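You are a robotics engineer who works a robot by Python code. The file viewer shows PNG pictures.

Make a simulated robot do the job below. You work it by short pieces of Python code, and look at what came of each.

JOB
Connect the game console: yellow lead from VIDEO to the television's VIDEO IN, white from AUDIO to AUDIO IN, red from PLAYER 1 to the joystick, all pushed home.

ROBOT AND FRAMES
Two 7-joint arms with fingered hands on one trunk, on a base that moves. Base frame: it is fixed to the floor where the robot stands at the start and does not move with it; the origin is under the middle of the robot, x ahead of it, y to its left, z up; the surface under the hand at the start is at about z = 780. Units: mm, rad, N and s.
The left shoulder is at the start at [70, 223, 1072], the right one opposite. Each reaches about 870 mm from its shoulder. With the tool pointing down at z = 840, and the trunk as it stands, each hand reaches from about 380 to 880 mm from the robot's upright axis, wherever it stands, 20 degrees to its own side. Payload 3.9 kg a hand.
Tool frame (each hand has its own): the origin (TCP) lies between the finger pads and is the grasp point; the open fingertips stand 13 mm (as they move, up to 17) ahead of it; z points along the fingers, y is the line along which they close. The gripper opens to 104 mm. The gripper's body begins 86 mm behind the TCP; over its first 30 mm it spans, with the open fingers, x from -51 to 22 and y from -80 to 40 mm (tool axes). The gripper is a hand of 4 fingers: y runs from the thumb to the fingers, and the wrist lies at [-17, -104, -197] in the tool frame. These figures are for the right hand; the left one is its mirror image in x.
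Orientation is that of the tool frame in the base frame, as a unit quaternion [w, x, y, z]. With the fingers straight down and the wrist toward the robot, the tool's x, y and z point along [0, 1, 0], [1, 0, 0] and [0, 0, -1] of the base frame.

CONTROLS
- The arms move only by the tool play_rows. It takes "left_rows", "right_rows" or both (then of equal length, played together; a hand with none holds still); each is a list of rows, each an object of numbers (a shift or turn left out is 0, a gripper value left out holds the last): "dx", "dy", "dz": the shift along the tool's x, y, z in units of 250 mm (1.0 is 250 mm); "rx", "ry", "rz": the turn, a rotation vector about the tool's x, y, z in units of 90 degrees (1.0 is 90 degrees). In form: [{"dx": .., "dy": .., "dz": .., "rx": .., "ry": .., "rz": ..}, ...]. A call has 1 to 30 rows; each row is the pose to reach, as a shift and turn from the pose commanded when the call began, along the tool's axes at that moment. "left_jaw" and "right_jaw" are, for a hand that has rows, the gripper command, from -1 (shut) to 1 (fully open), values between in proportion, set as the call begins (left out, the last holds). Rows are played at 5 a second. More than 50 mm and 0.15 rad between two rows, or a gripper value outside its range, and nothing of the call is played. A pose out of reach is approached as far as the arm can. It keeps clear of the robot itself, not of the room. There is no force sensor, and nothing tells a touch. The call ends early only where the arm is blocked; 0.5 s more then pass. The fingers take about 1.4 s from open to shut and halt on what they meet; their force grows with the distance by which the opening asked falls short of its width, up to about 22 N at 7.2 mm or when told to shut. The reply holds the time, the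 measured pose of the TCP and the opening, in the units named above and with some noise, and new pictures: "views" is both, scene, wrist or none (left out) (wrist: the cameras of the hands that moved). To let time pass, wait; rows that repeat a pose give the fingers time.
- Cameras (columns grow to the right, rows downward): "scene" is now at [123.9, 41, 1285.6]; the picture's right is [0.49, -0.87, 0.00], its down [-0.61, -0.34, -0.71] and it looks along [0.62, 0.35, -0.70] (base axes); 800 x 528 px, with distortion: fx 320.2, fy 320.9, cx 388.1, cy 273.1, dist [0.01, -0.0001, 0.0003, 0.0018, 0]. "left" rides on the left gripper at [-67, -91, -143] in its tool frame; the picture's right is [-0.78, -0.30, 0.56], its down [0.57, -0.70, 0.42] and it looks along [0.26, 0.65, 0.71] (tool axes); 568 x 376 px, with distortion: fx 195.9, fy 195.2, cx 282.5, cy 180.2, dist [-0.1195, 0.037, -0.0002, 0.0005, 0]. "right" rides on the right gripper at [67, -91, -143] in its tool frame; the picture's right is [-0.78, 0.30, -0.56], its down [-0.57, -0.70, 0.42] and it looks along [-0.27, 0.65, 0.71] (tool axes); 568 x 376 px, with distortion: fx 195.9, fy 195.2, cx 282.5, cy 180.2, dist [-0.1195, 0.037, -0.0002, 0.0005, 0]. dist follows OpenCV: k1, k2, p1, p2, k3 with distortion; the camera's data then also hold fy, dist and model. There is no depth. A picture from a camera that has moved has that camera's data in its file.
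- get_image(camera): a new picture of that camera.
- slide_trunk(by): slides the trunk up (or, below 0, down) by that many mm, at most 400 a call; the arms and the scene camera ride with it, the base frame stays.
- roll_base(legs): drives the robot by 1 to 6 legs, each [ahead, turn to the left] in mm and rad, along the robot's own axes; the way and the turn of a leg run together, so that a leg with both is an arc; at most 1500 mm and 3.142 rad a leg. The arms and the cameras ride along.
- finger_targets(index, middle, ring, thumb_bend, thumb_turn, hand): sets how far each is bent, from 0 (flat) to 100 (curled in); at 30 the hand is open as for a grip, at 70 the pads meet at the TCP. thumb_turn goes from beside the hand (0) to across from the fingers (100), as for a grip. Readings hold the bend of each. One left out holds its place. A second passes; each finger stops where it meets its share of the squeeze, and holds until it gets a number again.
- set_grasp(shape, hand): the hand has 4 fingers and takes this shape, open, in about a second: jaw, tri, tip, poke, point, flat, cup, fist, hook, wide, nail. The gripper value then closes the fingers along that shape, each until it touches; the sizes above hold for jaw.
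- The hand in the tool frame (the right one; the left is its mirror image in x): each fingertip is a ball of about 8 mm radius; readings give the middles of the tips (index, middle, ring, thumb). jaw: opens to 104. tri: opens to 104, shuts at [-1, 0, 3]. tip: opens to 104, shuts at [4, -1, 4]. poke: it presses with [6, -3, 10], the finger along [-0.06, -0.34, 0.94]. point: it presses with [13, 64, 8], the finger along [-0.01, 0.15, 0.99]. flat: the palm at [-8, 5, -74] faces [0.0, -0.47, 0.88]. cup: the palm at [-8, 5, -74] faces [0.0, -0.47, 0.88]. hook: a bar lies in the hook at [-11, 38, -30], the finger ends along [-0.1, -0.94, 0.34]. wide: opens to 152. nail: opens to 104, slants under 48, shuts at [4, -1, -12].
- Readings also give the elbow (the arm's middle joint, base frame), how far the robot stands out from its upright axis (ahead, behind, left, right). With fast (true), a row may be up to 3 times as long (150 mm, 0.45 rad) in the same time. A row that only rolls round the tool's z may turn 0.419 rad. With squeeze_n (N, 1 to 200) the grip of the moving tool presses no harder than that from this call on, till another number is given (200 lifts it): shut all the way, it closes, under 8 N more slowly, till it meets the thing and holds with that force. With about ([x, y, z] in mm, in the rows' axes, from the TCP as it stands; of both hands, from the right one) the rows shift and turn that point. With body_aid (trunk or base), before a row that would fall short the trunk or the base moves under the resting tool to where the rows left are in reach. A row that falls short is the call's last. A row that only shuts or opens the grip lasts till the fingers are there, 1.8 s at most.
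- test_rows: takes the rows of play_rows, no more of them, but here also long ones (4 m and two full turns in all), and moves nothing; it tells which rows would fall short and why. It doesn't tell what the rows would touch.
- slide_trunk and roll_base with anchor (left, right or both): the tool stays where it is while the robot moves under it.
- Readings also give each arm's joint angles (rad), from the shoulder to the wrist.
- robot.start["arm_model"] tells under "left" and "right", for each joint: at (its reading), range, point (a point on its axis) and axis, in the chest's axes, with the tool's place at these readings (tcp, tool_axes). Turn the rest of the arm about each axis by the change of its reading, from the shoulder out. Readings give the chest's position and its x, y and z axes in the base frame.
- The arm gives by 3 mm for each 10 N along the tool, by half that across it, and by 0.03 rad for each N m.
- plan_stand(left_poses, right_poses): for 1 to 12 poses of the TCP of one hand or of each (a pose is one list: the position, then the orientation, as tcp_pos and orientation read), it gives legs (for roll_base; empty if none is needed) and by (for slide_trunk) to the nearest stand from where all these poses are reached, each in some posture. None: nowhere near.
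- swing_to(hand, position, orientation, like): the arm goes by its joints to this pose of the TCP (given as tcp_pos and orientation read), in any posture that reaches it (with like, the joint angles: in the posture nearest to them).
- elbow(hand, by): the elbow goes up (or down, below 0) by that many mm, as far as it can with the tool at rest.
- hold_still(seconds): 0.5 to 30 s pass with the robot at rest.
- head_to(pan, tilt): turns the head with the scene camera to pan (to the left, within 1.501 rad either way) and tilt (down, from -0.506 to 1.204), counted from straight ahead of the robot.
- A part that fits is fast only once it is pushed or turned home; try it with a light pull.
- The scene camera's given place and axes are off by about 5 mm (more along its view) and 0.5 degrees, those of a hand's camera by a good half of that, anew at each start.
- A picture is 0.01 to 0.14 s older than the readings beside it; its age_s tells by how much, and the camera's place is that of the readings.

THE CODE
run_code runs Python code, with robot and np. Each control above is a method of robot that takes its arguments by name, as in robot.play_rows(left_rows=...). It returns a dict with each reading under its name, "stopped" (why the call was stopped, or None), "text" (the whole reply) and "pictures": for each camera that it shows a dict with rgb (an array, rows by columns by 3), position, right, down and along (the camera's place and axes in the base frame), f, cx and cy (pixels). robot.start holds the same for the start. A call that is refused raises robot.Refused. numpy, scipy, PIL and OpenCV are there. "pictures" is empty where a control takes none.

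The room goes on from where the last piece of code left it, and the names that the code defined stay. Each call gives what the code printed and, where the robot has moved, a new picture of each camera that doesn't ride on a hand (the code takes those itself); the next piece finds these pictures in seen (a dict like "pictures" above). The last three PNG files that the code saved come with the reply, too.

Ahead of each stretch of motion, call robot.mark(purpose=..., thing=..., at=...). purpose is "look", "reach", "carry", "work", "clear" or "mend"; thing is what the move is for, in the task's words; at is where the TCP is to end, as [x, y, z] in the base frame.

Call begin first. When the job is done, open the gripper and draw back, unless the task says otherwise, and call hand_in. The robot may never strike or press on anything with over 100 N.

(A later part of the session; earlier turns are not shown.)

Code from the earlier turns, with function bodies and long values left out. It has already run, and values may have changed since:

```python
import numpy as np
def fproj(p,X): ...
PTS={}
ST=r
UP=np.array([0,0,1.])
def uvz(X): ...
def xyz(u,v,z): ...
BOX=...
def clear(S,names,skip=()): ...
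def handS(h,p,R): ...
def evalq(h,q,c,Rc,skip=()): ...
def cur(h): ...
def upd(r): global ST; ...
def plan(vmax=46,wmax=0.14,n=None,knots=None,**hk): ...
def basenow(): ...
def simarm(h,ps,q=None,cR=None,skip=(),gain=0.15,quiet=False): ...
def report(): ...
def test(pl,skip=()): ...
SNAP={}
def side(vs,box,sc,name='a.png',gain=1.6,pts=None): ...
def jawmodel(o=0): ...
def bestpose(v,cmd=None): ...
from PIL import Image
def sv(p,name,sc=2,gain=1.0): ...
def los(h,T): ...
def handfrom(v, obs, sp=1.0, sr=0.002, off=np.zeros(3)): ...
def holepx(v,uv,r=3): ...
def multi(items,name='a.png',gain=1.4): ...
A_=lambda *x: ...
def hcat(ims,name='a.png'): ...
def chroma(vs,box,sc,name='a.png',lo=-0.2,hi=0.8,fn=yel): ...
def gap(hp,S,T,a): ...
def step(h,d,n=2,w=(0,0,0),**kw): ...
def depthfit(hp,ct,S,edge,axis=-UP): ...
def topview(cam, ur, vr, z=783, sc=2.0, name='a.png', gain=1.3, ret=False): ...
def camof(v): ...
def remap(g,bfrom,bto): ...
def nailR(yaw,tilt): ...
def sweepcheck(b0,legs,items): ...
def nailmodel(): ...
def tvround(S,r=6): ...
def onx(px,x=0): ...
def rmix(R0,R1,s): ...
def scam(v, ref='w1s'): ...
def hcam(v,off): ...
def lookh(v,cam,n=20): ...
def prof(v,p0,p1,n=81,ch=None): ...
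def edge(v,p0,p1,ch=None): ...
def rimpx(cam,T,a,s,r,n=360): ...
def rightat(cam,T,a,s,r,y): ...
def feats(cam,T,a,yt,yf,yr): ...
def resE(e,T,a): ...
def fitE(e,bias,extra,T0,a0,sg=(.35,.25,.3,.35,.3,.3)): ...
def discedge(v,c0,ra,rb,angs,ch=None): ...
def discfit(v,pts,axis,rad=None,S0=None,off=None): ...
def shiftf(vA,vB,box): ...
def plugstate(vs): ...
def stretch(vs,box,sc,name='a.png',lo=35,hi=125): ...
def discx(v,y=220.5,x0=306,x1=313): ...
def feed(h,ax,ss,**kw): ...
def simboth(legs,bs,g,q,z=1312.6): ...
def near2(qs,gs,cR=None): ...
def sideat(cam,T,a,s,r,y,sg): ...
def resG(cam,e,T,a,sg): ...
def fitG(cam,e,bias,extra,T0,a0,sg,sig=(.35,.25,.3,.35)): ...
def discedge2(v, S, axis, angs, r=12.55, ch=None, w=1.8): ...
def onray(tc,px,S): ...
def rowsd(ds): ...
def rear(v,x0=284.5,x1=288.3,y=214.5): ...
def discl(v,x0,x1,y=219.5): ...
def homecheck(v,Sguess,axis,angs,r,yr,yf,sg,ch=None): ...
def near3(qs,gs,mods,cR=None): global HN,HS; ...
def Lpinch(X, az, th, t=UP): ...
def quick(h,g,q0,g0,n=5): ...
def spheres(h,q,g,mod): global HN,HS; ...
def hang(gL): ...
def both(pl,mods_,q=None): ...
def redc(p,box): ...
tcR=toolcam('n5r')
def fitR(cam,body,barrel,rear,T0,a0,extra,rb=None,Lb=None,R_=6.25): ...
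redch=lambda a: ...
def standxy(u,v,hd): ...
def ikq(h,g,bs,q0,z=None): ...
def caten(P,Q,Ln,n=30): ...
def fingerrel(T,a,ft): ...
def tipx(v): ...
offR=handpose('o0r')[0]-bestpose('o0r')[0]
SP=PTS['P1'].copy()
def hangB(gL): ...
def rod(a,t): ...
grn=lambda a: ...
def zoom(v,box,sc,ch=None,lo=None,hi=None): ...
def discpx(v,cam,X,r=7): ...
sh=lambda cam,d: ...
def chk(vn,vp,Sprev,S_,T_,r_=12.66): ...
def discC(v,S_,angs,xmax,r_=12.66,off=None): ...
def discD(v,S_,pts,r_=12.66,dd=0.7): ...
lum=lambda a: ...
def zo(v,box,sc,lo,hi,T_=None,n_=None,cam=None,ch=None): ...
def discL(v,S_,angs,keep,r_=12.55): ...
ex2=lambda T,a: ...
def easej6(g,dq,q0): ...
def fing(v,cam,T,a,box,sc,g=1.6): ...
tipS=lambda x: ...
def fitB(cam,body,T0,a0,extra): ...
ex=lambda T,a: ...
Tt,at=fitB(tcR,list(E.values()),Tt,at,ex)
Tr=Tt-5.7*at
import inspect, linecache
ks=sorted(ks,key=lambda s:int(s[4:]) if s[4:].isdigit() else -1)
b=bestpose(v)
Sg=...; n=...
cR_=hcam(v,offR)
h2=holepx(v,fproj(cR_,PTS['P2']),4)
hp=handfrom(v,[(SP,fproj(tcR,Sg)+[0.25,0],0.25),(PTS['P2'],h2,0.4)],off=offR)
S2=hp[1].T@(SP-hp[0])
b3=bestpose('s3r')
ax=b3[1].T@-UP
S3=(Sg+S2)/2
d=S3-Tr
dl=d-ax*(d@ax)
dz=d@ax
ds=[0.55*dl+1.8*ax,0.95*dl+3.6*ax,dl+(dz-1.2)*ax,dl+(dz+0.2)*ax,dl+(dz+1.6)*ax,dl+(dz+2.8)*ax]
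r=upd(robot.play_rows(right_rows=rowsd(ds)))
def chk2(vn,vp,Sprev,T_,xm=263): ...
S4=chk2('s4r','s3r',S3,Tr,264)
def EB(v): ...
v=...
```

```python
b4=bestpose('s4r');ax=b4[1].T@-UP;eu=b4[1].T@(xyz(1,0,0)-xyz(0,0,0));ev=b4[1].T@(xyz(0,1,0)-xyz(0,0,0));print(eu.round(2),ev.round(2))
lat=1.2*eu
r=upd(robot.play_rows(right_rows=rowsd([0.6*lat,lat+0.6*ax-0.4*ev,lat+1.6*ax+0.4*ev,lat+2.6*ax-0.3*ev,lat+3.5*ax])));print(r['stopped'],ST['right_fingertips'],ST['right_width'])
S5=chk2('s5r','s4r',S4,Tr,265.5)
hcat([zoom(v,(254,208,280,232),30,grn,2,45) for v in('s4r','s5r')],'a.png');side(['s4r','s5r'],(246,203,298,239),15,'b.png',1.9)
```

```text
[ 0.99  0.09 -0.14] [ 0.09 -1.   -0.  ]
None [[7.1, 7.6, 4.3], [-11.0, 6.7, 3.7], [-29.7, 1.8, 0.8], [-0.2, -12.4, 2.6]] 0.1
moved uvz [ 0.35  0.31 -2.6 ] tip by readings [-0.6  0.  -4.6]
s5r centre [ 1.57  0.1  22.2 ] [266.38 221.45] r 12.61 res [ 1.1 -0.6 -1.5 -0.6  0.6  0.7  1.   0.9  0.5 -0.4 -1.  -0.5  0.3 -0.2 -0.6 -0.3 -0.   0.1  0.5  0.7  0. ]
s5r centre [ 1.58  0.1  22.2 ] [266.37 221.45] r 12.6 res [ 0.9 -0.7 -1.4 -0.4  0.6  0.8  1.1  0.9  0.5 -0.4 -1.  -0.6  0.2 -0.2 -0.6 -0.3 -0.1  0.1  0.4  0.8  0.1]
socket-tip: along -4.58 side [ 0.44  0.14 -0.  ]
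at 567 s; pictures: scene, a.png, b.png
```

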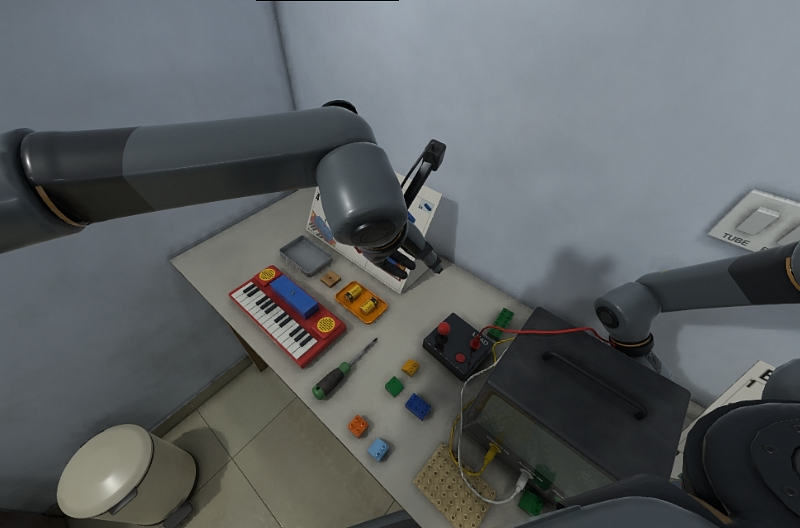

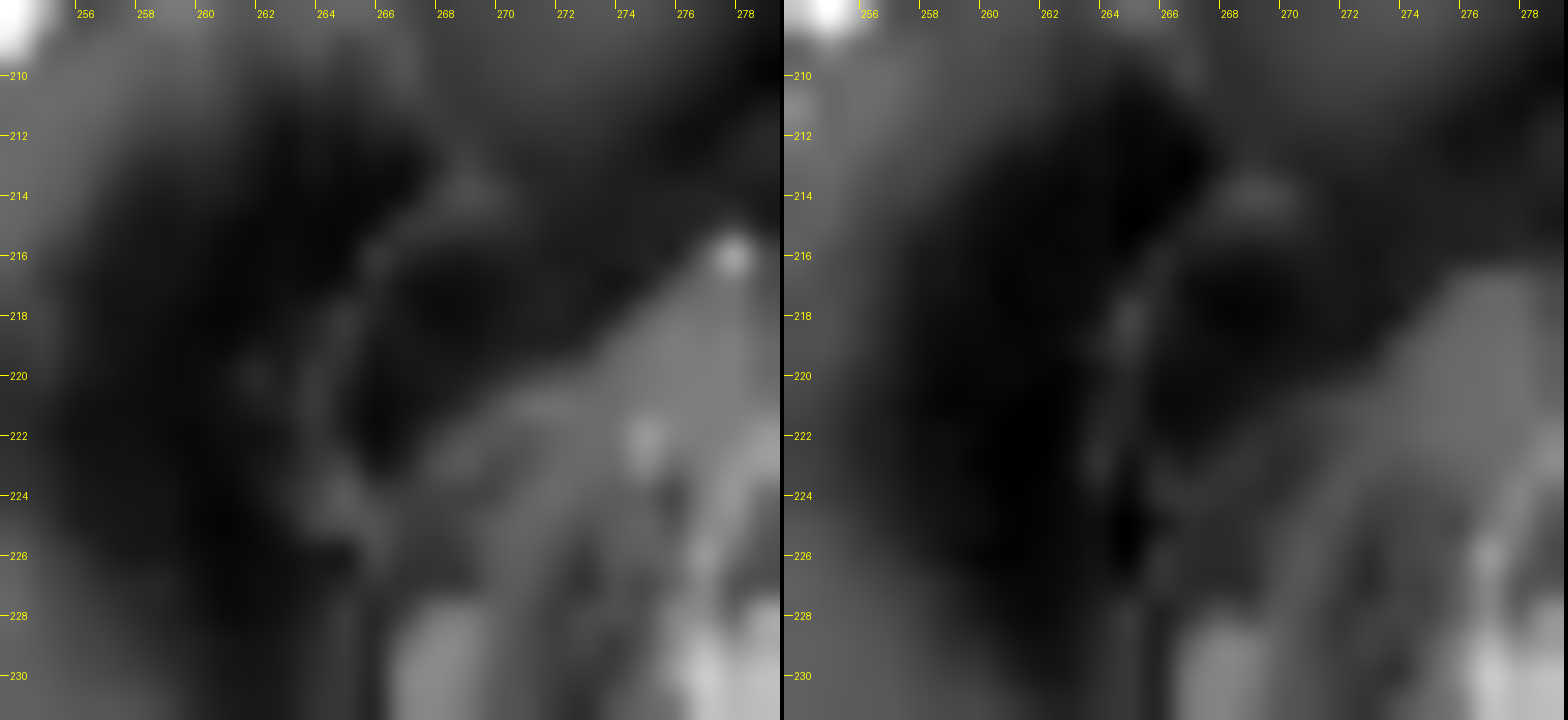

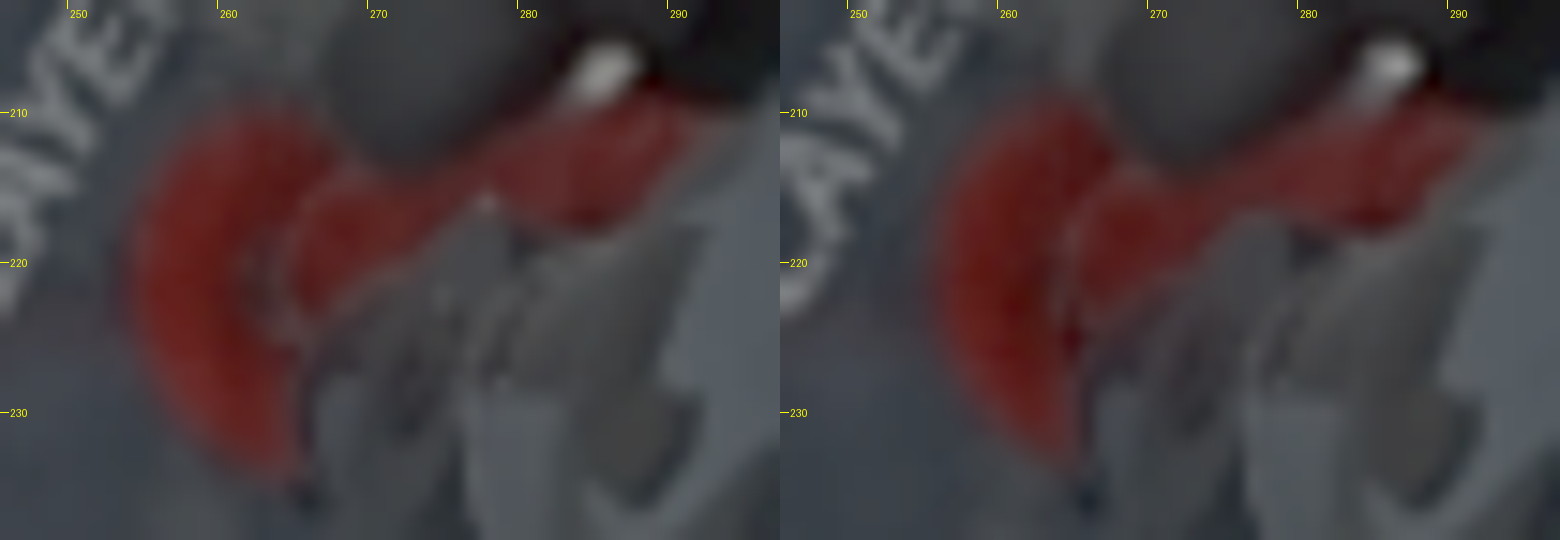

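```python
b5=bestpose('s5r');ax=b5[1].T@-UP
ds=[0.3*eu+1*ax,0.7*eu+2.6*ax,1.1*eu+4.2*ax,1.5*eu+5.8*ax-0.4*ev,1.8*eu+7.2*ax+0.4*ev,2*eu+8.3*ax,2*eu+8.3*ax]
r=upd(robot.play_rows(right_rows=rowsd(ds),right_jaw=-1,squeeze_n=18));print(r['stopped'],ST['right_fingertips'],ST['right_width'])
S6=chk2('s6r','s5r',S5,Tr,265.5);n6=bestpose('s6r')[1].T@-UP
Image.fromarray(zo('s6r',(250,204,300,236),26,2,45,S6+14*n6,n6)).save('a.png');side(['s5r','s6r'],(246,203,298,239),15,'b.png',1.9)
fingerrel(S6+14*n6,n6,np.array(ST['right_fingertips']))
```

```text
None [[7.1, 7.6, 4.3], [-11.2, 7.2, 2.9], [-29.7, 1.8, 0.8], [-0.2, -10.1, 2.4]] 2.1
moved uvz [ 0.62  0.14 -5.96] tip by readings [  0.1   0.1 -10.6]
s6r centre [-0.62  0.02 16.13] [271.23 221.05] r 12.92 res [ 6.   1.8 -1.1 -2.9 -3.  -1.9 -0.8 -0.1  1.3  1.   0.5  0.4  0.   0.5  1.1]
s6r centre [-0.45  0.11 16.15] [271.12 220.88] r 12.78 res [ 5.1  0.7 -1.7 -2.9 -2.  -0.5 -0.3  1.1  0.9  0.3  0.  -0.3  0.4  1. ]
socket-tip: along -10.86 side [-0.69 -0.07  0.  ]
index s 24.6 n -9.2 m 7.6 d 11.9
mid s 28.5 n 8.8 m 7.3 d 11.4
ring s 33.3 n 26.8 m 1.9 d 26.9
thumb s 27.7 n -2.2 m -10.0 d 10.3
at 569 s; pictures: scene, a.png, b.png
```

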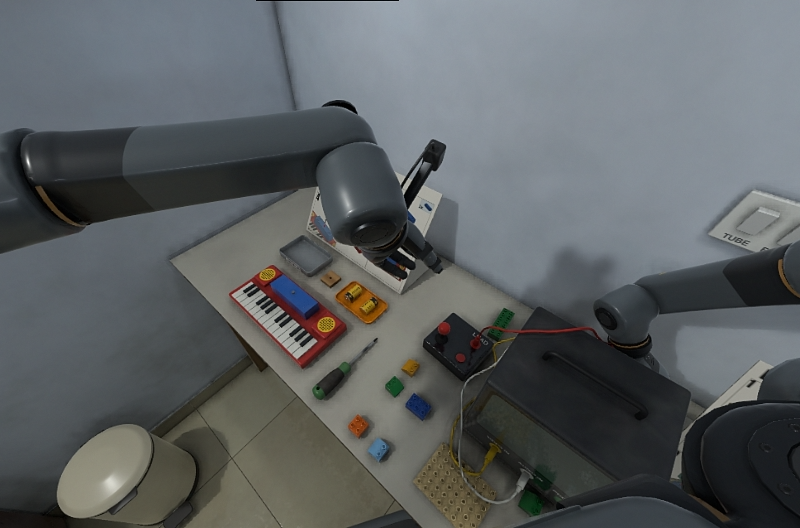

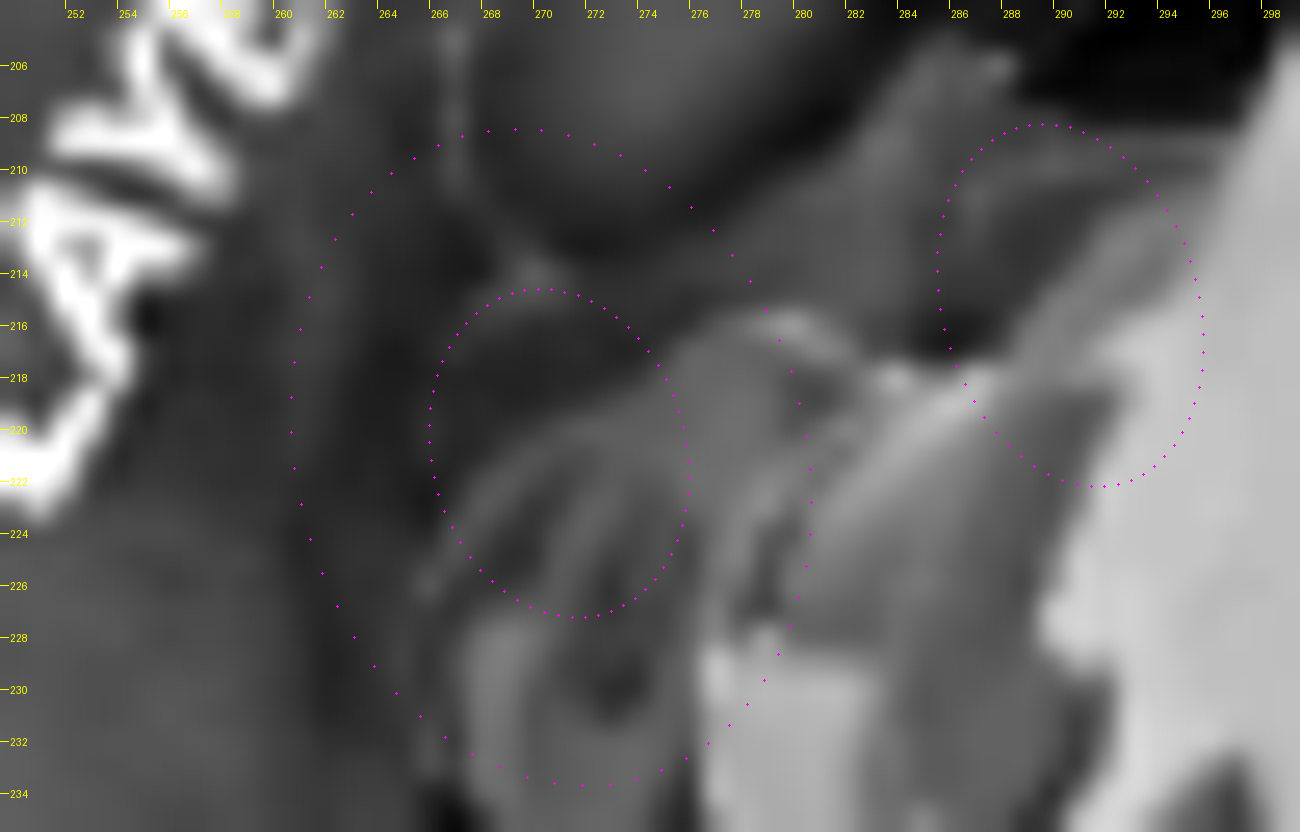

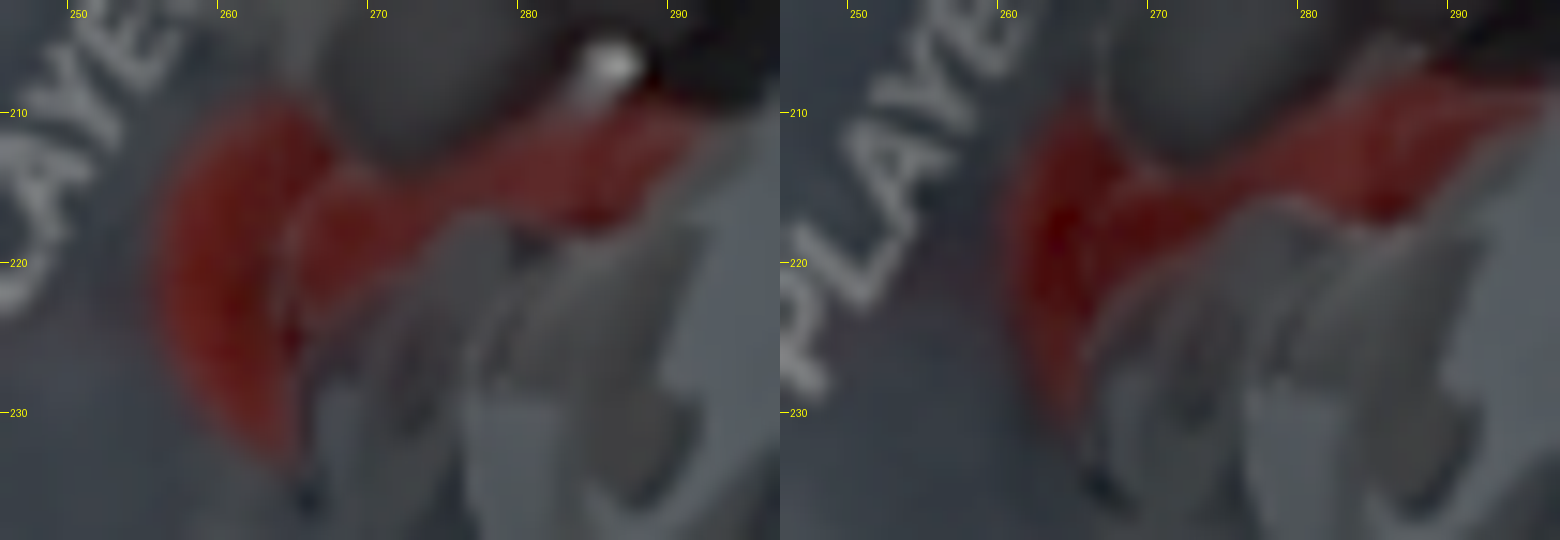

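```python
b6=bestpose('s6r');ax=b6[1].T@-UP
r=upd(robot.play_rows(right_rows=rowsd([1*ax+0.3*eu,2*ax+0.5*eu])));print(r['stopped'],ST['right_fingertips'],ST['right_width'])
S7=chk2('s7r','s6r',S6,Tr,265.5);n7=bestpose('s7r')[1].T@-UP
r=upd(robot.play_rows(right_rows=rowsd([-2.2*ax-1.0*eu,-4.4*ax-2*eu,-5.6*ax-2.6*eu])));print(r['stopped'],ST['right_fingertips'],ST['right_width'])
S8=chk2('s8r','s7r',S7,Tr,265.5);n8=bestpose('s8r')[1].T@-UP
Image.fromarray(np.vstack([zo('s7r',(250,204,300,236),24,2,45,S7+14*n7,n7),zo('s8r',(250,204,300,236),24,2,45,S8+14*n8,n8)])).save('a.png');side(['s7r','s8r'],(246,203,298,239),15,'b.png',1.9)
```

```text
None [[7.1, 7.6, 4.3], [-11.2, 7.2, 2.9], [-29.7, 1.8, 0.8], [-0.2, -10.1, 2.4]] 2.1
moved uvz [ 0.23 -0.07 -0.11] tip by readings [  0.3   0.1 -10.7]
s7r centre [-0.49  0.04 16.13] [271.13 220.96] r 12.78 res [ 4.5  0.8 -1.6 -2.2 -1.4 -1.  -0.3  1.1  0.7  0.1 -0.2 -0.1  0.4  1.1]
s7r centre [-0.47  0.05 16.13] [271.11 220.94] r 12.75 res [ 4.2  0.7 -1.6 -2.1 -1.2 -0.9 -0.3  1.1  0.7  0.1 -0.2 -0.1  0.3  1.1]
socket-tip: along -10.87 side [-0.72 -0.03  0.  ]
None [[7.1, 7.6, 4.3], [-11.2, 7.2, 2.9], [-29.7, 1.8, 0.8], [-0.2, -10.1, 2.4]] 2.0
moved uvz [-0.03  0.38  0.96] tip by readings [ 0.2  0.4 -9.7]
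s8r centre [-0.09  0.33 17.24] [270.32 220.8 ] r 13.08 res [ 4.7  2.7  0.  -2.4 -2.2 -1.  -1.2 -1.3 -0.3  0.5  0.6  0.5  0.7  1.   1.6]
s8r centre [-0.08  0.32 17.25] [270.31 220.8 ] r 13.07 res [ 5.   2.6 -0.3 -2.5 -2.1 -1.  -1.2 -1.3 -0.4  0.5  0.6  0.5  0.7  1.1  1.5]
socket-tip: along -9.71 side [-0.49 -0.26  0.  ]
at 570 s; pictures: scene, a.png, b.png
```

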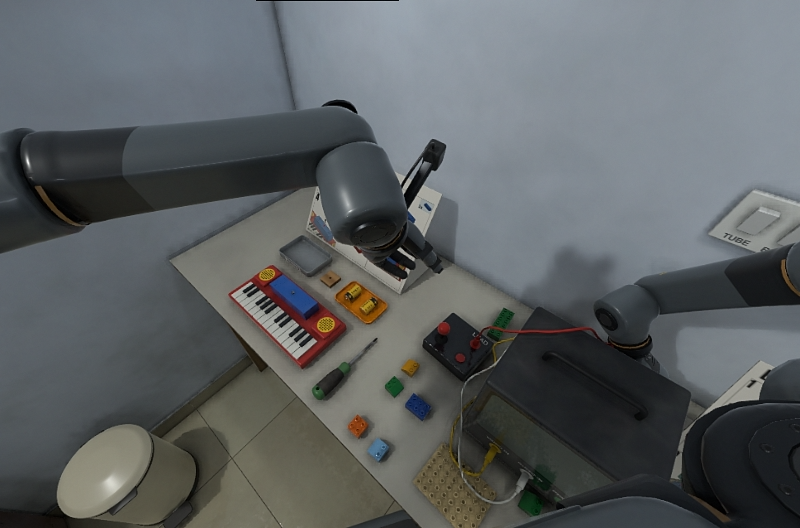

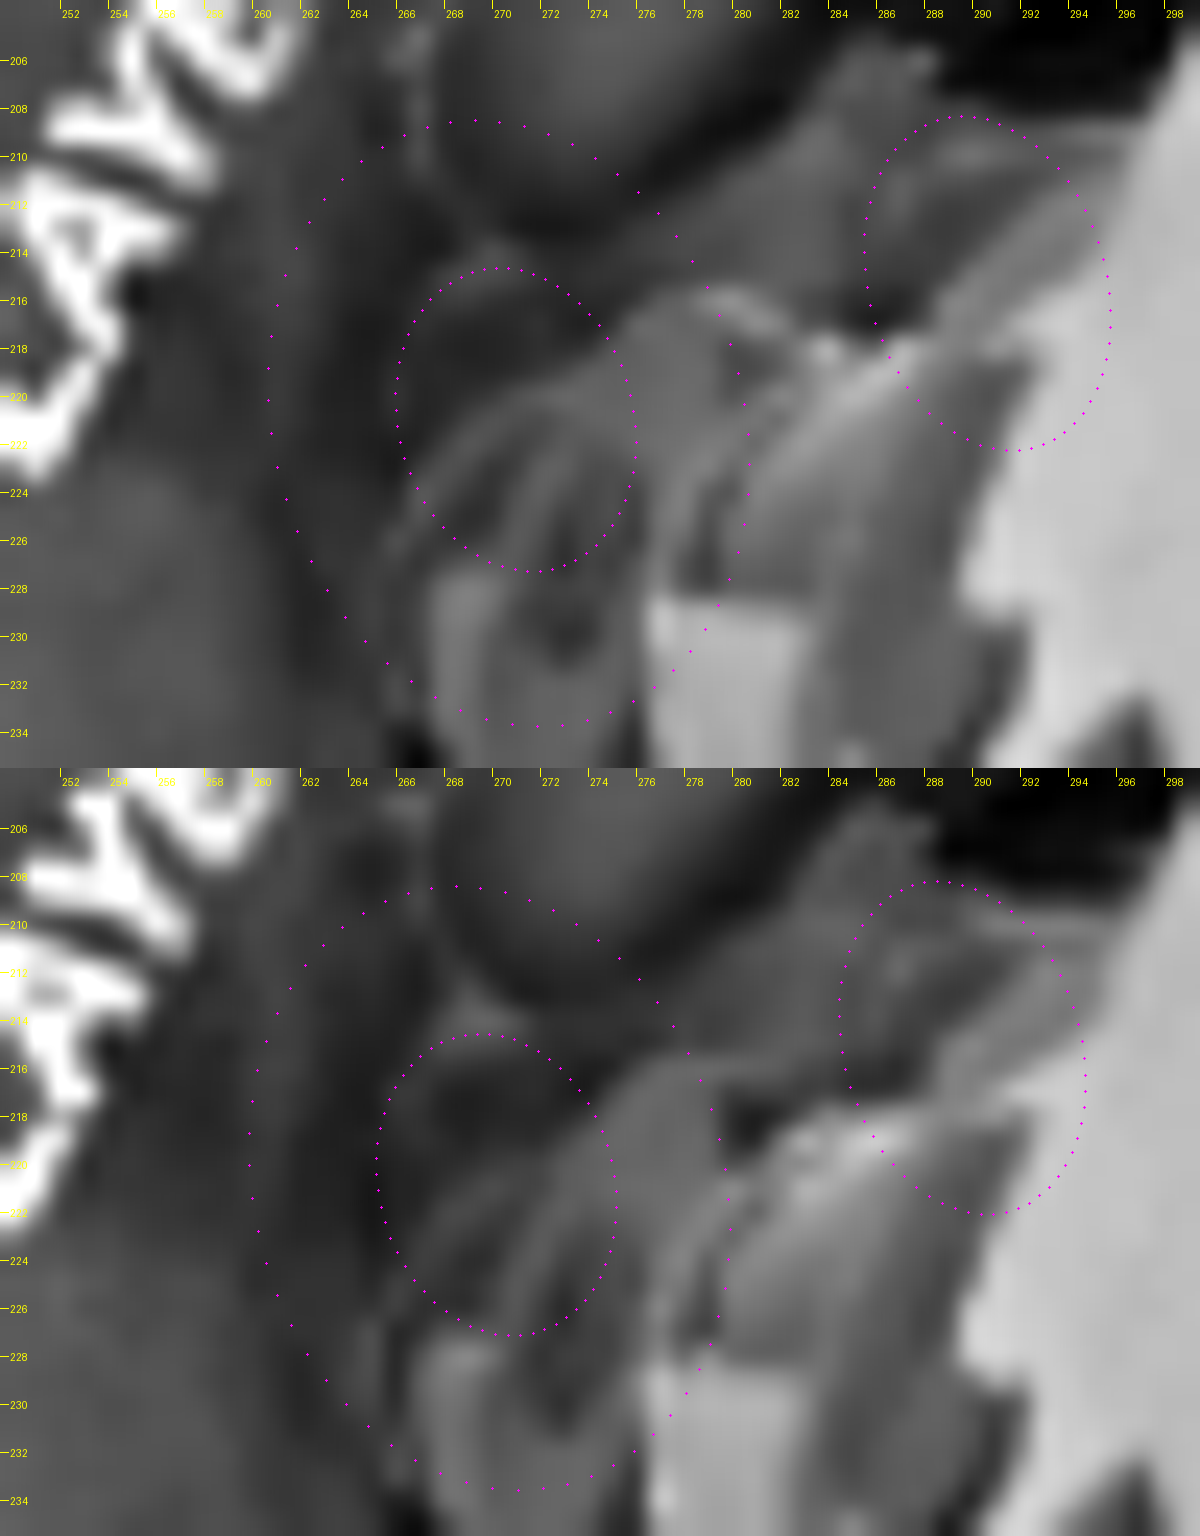

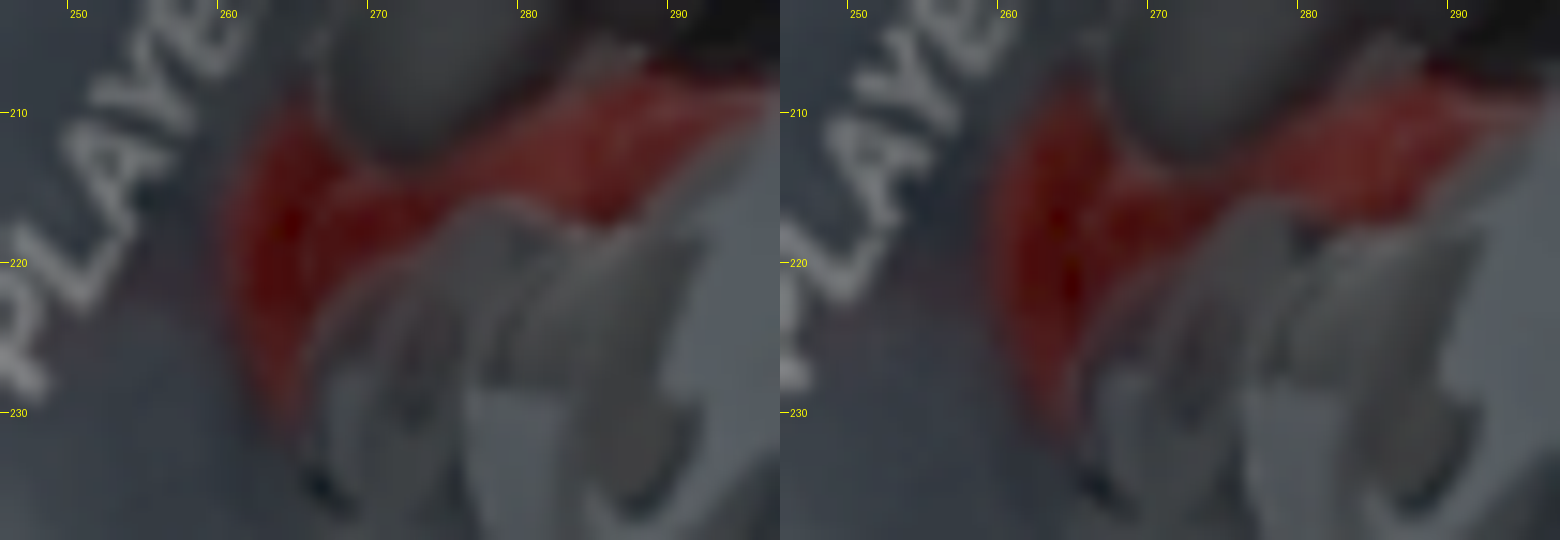

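```python
b8=bestpose('s8r');ax=b8[1].T@-UP
r=upd(robot.play_rows(right_rows=rowsd([0*ax,-2*ax,-4*ax,-6*ax]),right_jaw=-1,squeeze_n=4));print(r['stopped'],ST['right_fingertips'],ST['right_width'])
S9=chk2('s9r','s8r',S8,Tr,264);n9=bestpose('s9r')[1].T@-UP
Image.fromarray(np.vstack([zo('s9r',(250,204,300,236),24,2,45,S9+14*n9,n9),zo('s9r',(250,204,300,236),24,5,90,S9+14*n9,n9,ch=lambda a:a[...,0])])).save('a.png');side(['s8r','s9r'],(246,203,298,239),15,'b.png',1.9)
```

```text
None [[7.1, 7.6, 4.3], [-11.1, 8.0, 4.2], [-29.7, 1.8, 0.8], [0.9, -12.4, 3.9]] 1.8
moved uvz [-0.48 -1.2   3.2 ] tip by readings [-0.2 -0.8 -6.5]
s9r centre [-0.25 -0.77 19.87] [268.72 222.5 ] r 13.14 res [ 4.2  1.3  0.2  0.1 -1.1 -1.5 -1.4 -0.8 -0.8 -0.3  0.1  0.3  0.1  0.2  0.4  0.8  0.9  1.6]
s9r centre [ 0.11 -0.68 19.96] [268.41 222.26] r 12.79 res [ 2.6  1.1 -0.4 -1.1 -0.6 -0.9 -0.3 -0.2 -0.1 -0.4 -0.2  0.3  0.8  1.4]
socket-tip: along -7.01 side [-0.76  0.77  0.  ]
at 572 s; pictures: scene, a.png, b.png
```

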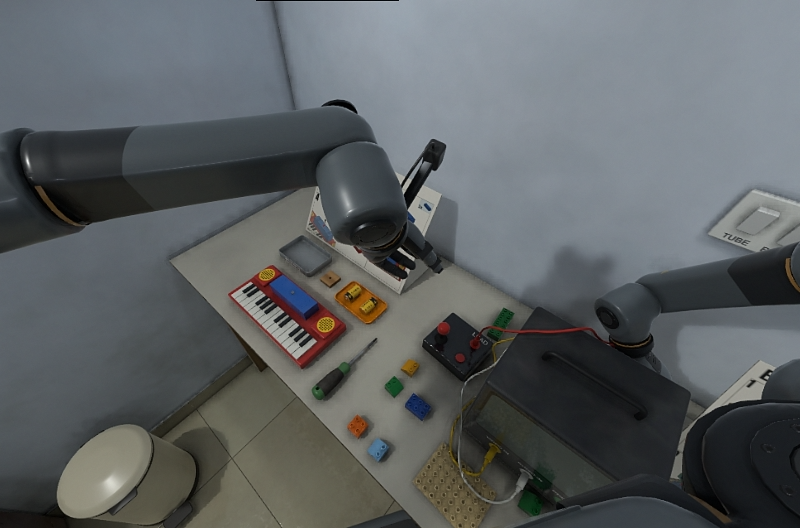

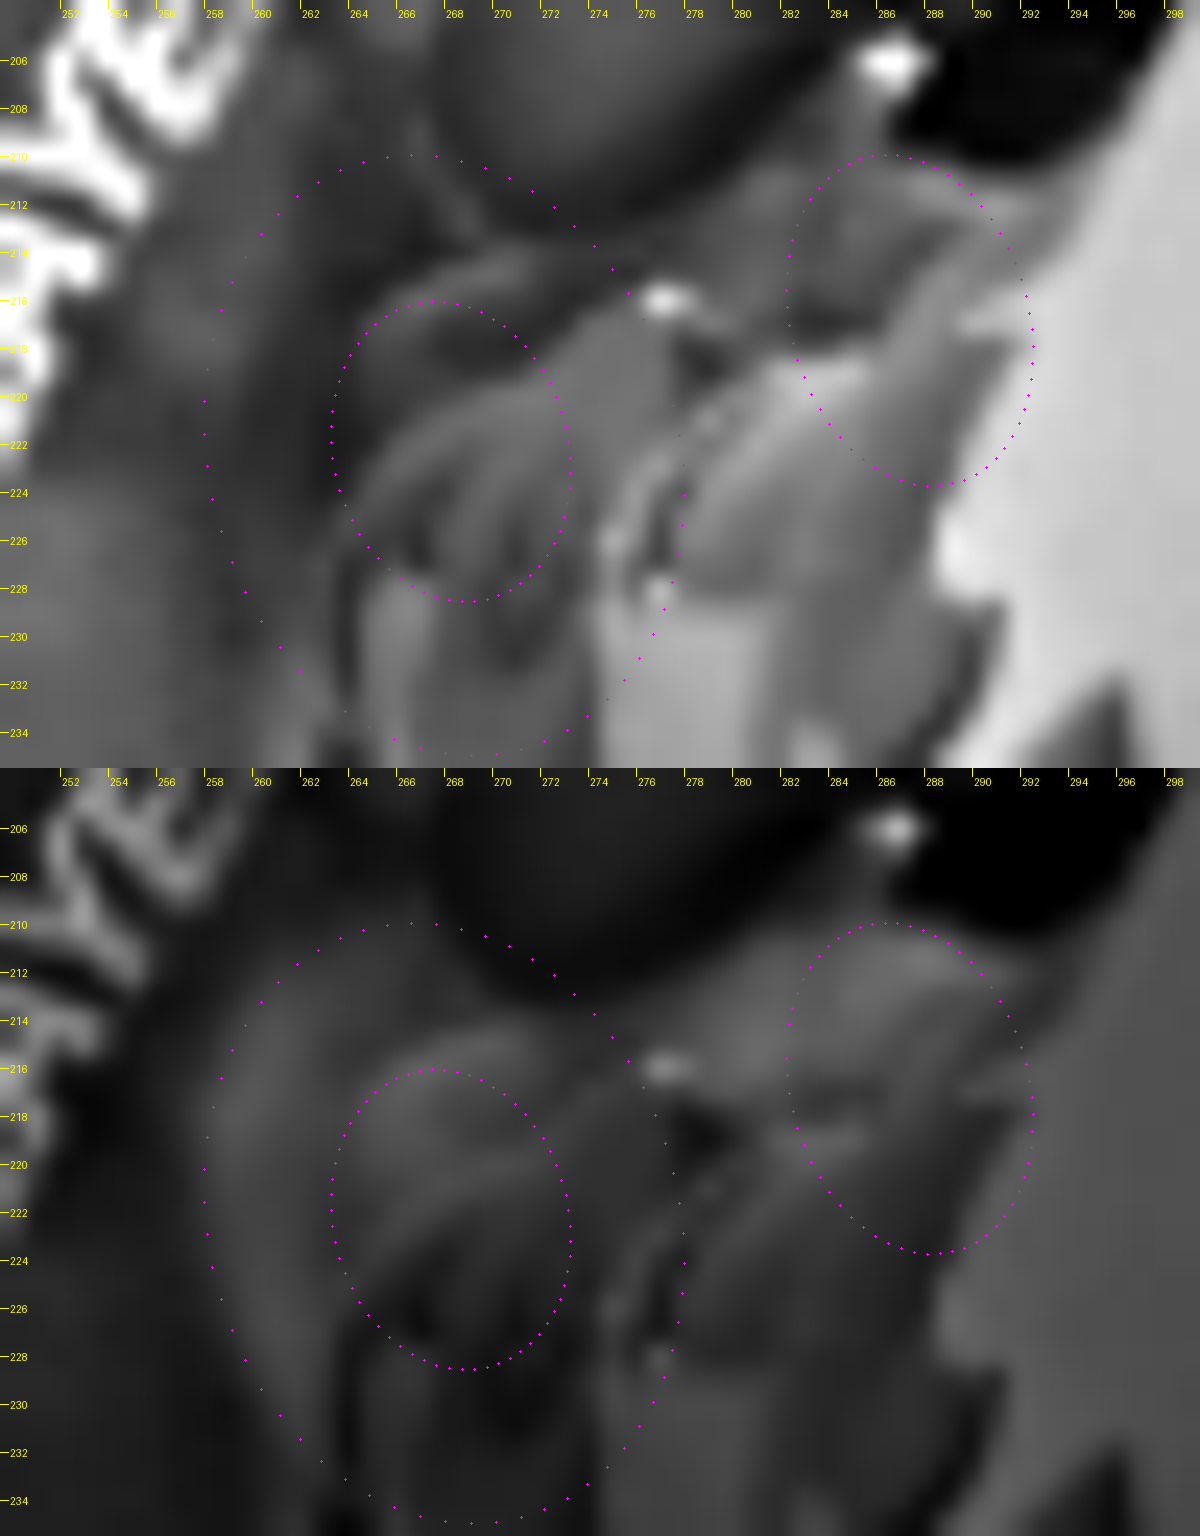

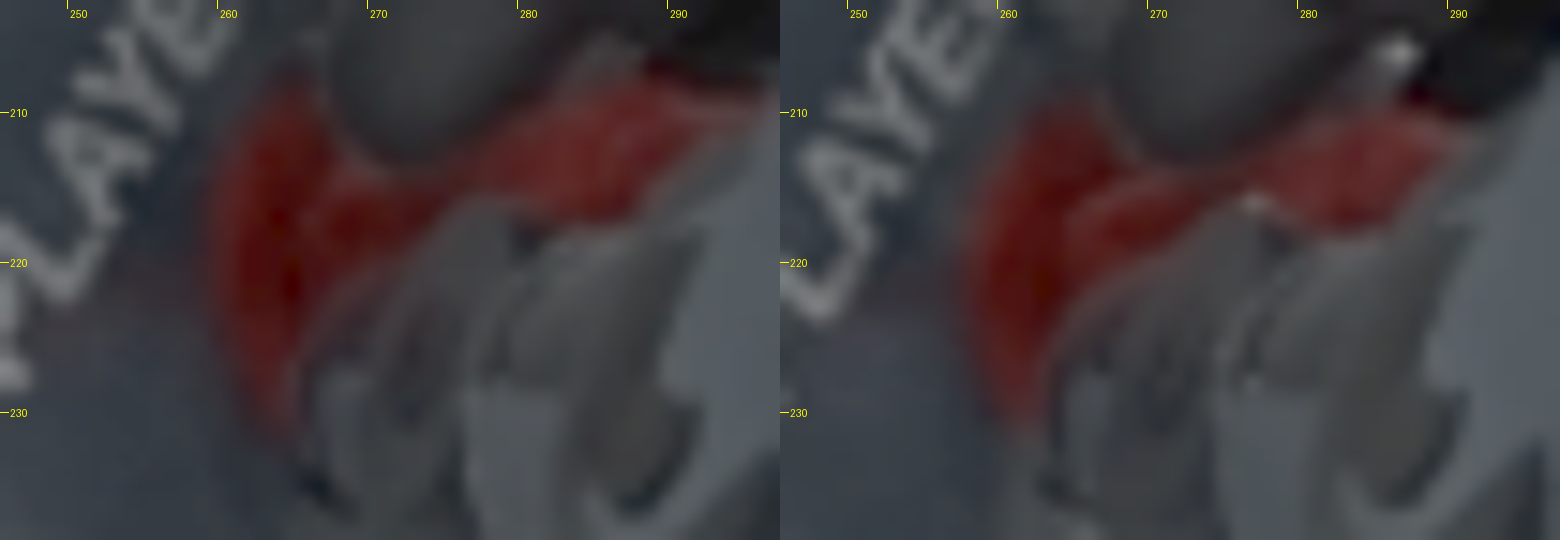

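```python
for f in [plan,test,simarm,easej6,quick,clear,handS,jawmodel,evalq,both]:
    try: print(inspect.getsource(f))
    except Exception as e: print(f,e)
report();c,Rc=basenow();print(uvz(c),[uvz(np.array(ST[k])).round() for k in('right_elbow','left_elbow','right_tcp_pos','left_tcp_pos')])
p,R=cur('right');print('axes uvz',[ (uvz(R[:,i])-uvz(np.zeros(3))).round(2) for i in range(3)],'wrist',uvz(p+R@A_(-17,-104,-197)).round(),'cam',uvz(p+R@A_(67,-91,-143)).round())
lookh('s9s','scene',10);lookh('s9l','left',10)
sv(SNAP['s9r']['p'],'a.png',2.5,1.7);multi([('s9s',(420,250,720,450),5,None)],'b.png',1.5);sv(SNAP['s9l']['p'],'c.png',2.5,1.4)
```

```text
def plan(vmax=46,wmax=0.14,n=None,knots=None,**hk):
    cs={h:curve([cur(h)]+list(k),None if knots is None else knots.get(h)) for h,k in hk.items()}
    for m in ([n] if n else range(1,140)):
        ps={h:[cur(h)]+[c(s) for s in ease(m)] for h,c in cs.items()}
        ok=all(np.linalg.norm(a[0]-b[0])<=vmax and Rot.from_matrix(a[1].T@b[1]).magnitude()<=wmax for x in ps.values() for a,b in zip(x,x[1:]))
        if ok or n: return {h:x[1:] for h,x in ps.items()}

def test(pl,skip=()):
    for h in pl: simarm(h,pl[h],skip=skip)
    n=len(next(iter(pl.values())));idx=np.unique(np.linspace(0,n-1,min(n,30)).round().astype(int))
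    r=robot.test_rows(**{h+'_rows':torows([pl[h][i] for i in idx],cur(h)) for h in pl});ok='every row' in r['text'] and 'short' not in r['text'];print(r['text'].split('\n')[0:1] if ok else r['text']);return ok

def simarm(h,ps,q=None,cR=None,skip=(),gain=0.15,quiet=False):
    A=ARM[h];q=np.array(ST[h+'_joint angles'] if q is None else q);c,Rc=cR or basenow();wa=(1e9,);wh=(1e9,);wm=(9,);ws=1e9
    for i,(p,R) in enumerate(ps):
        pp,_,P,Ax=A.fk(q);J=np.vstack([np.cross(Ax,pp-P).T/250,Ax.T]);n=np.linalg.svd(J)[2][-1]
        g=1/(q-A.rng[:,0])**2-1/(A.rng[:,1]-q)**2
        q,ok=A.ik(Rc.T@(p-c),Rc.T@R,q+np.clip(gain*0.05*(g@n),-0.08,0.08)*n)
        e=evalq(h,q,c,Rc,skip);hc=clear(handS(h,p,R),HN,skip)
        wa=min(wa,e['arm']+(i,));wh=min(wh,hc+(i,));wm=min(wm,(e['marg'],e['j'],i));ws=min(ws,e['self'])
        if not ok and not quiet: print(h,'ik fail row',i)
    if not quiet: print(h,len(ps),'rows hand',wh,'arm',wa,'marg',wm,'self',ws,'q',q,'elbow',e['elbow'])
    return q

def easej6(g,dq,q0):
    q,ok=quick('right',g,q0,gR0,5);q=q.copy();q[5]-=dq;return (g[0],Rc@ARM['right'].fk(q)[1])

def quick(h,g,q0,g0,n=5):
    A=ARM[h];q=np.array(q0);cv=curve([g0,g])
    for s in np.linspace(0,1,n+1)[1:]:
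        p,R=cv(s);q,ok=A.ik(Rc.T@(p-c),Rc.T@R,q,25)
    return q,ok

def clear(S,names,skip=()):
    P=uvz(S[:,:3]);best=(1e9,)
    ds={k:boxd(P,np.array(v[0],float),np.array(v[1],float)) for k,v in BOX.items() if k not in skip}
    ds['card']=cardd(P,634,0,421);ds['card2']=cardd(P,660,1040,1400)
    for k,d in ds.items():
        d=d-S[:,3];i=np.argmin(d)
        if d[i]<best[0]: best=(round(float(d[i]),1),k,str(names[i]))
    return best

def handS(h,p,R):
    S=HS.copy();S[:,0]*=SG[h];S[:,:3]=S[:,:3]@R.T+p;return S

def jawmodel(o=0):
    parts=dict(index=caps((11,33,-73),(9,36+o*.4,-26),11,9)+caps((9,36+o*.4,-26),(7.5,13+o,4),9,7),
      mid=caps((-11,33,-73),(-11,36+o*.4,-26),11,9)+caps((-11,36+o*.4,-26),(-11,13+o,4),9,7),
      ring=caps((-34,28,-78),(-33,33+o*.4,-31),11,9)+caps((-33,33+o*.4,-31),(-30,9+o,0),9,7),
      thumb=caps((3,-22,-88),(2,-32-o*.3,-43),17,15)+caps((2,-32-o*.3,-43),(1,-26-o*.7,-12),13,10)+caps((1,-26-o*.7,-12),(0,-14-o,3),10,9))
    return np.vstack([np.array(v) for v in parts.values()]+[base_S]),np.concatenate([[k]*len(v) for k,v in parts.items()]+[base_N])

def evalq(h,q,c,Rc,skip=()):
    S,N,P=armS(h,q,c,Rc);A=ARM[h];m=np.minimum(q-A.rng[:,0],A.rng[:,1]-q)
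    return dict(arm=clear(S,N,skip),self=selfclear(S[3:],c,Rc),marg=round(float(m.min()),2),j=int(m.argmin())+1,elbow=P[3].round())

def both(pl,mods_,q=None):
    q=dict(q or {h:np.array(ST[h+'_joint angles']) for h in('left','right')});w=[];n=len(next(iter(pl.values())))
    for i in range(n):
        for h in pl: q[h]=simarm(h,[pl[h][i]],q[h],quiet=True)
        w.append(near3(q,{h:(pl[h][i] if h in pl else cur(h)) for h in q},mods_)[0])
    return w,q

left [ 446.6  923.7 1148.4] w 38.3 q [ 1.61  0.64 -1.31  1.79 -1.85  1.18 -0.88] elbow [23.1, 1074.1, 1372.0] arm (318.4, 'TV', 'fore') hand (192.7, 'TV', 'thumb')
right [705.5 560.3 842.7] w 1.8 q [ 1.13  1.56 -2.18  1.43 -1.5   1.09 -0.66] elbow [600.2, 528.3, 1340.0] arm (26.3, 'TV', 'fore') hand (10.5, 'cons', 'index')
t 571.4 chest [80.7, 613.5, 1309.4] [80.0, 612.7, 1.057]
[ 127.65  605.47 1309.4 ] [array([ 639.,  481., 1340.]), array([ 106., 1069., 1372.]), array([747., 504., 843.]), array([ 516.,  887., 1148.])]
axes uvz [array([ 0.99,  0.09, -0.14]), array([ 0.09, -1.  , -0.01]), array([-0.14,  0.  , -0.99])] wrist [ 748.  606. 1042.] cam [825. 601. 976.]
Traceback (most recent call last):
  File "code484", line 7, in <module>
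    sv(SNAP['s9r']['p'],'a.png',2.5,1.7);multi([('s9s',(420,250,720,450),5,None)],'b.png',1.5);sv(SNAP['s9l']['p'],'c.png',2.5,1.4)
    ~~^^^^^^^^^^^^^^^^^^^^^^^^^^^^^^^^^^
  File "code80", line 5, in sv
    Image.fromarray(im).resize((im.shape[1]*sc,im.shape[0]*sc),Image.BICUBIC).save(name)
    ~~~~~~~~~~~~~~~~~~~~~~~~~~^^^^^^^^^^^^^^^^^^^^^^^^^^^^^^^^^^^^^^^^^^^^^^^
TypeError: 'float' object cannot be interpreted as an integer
at 572 s; pictures: none, as the robot has not moved
```

```python
sv(SNAP['s9r']['p'],'a.png',3,1.7);multi([('s9s',(420,250,720,450),5,None)],'b.png',1.5);sv(SNAP['s9l']['p'],'c.png',3,1.4);print(BOX)
```

```text
{'TV': ((480, 477, 700), (678, 724, 1017)), 'handle': ((573, 525, 1000), (595, 675, 1046)), 'cons': ((706, 468, 700), (845, 719, 820)), 'wall': ((872, -900, 0), (1000, 2000, 2500)), 'switch': ((855, 410, 1150), (900, 578, 1245)), 'table': ((283, -190, 600), (872, 1600, 780)), 'joy': ((571, 767, 700), (692, 896, 816)), 'knob': ((np.float64(590.7345209240029), np.float64(850.6252143106867), 800), (np.float64(622.7345209240029), np.float64(882.6252143106867), 885)), 'plate': ((339, 611, 700), (427, 734, 790.5)), 'gbrick': ((719, 763, 700), (807, 797, 803)), 'gslope': ((434, 538, 700), (466, 569, 804)), 'yplug': ((425, 643, 811), (481, 657, 826)), 'plate0': ((335, 608, 700), (431, 737, 786.5)), 'ypl': ((735, 613, 700), (755, 633, 885)), 'wpl': ((735, 674, 700), (755, 694, 895))}
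at 572 s; pictures: a.png, b.png, c.png
```

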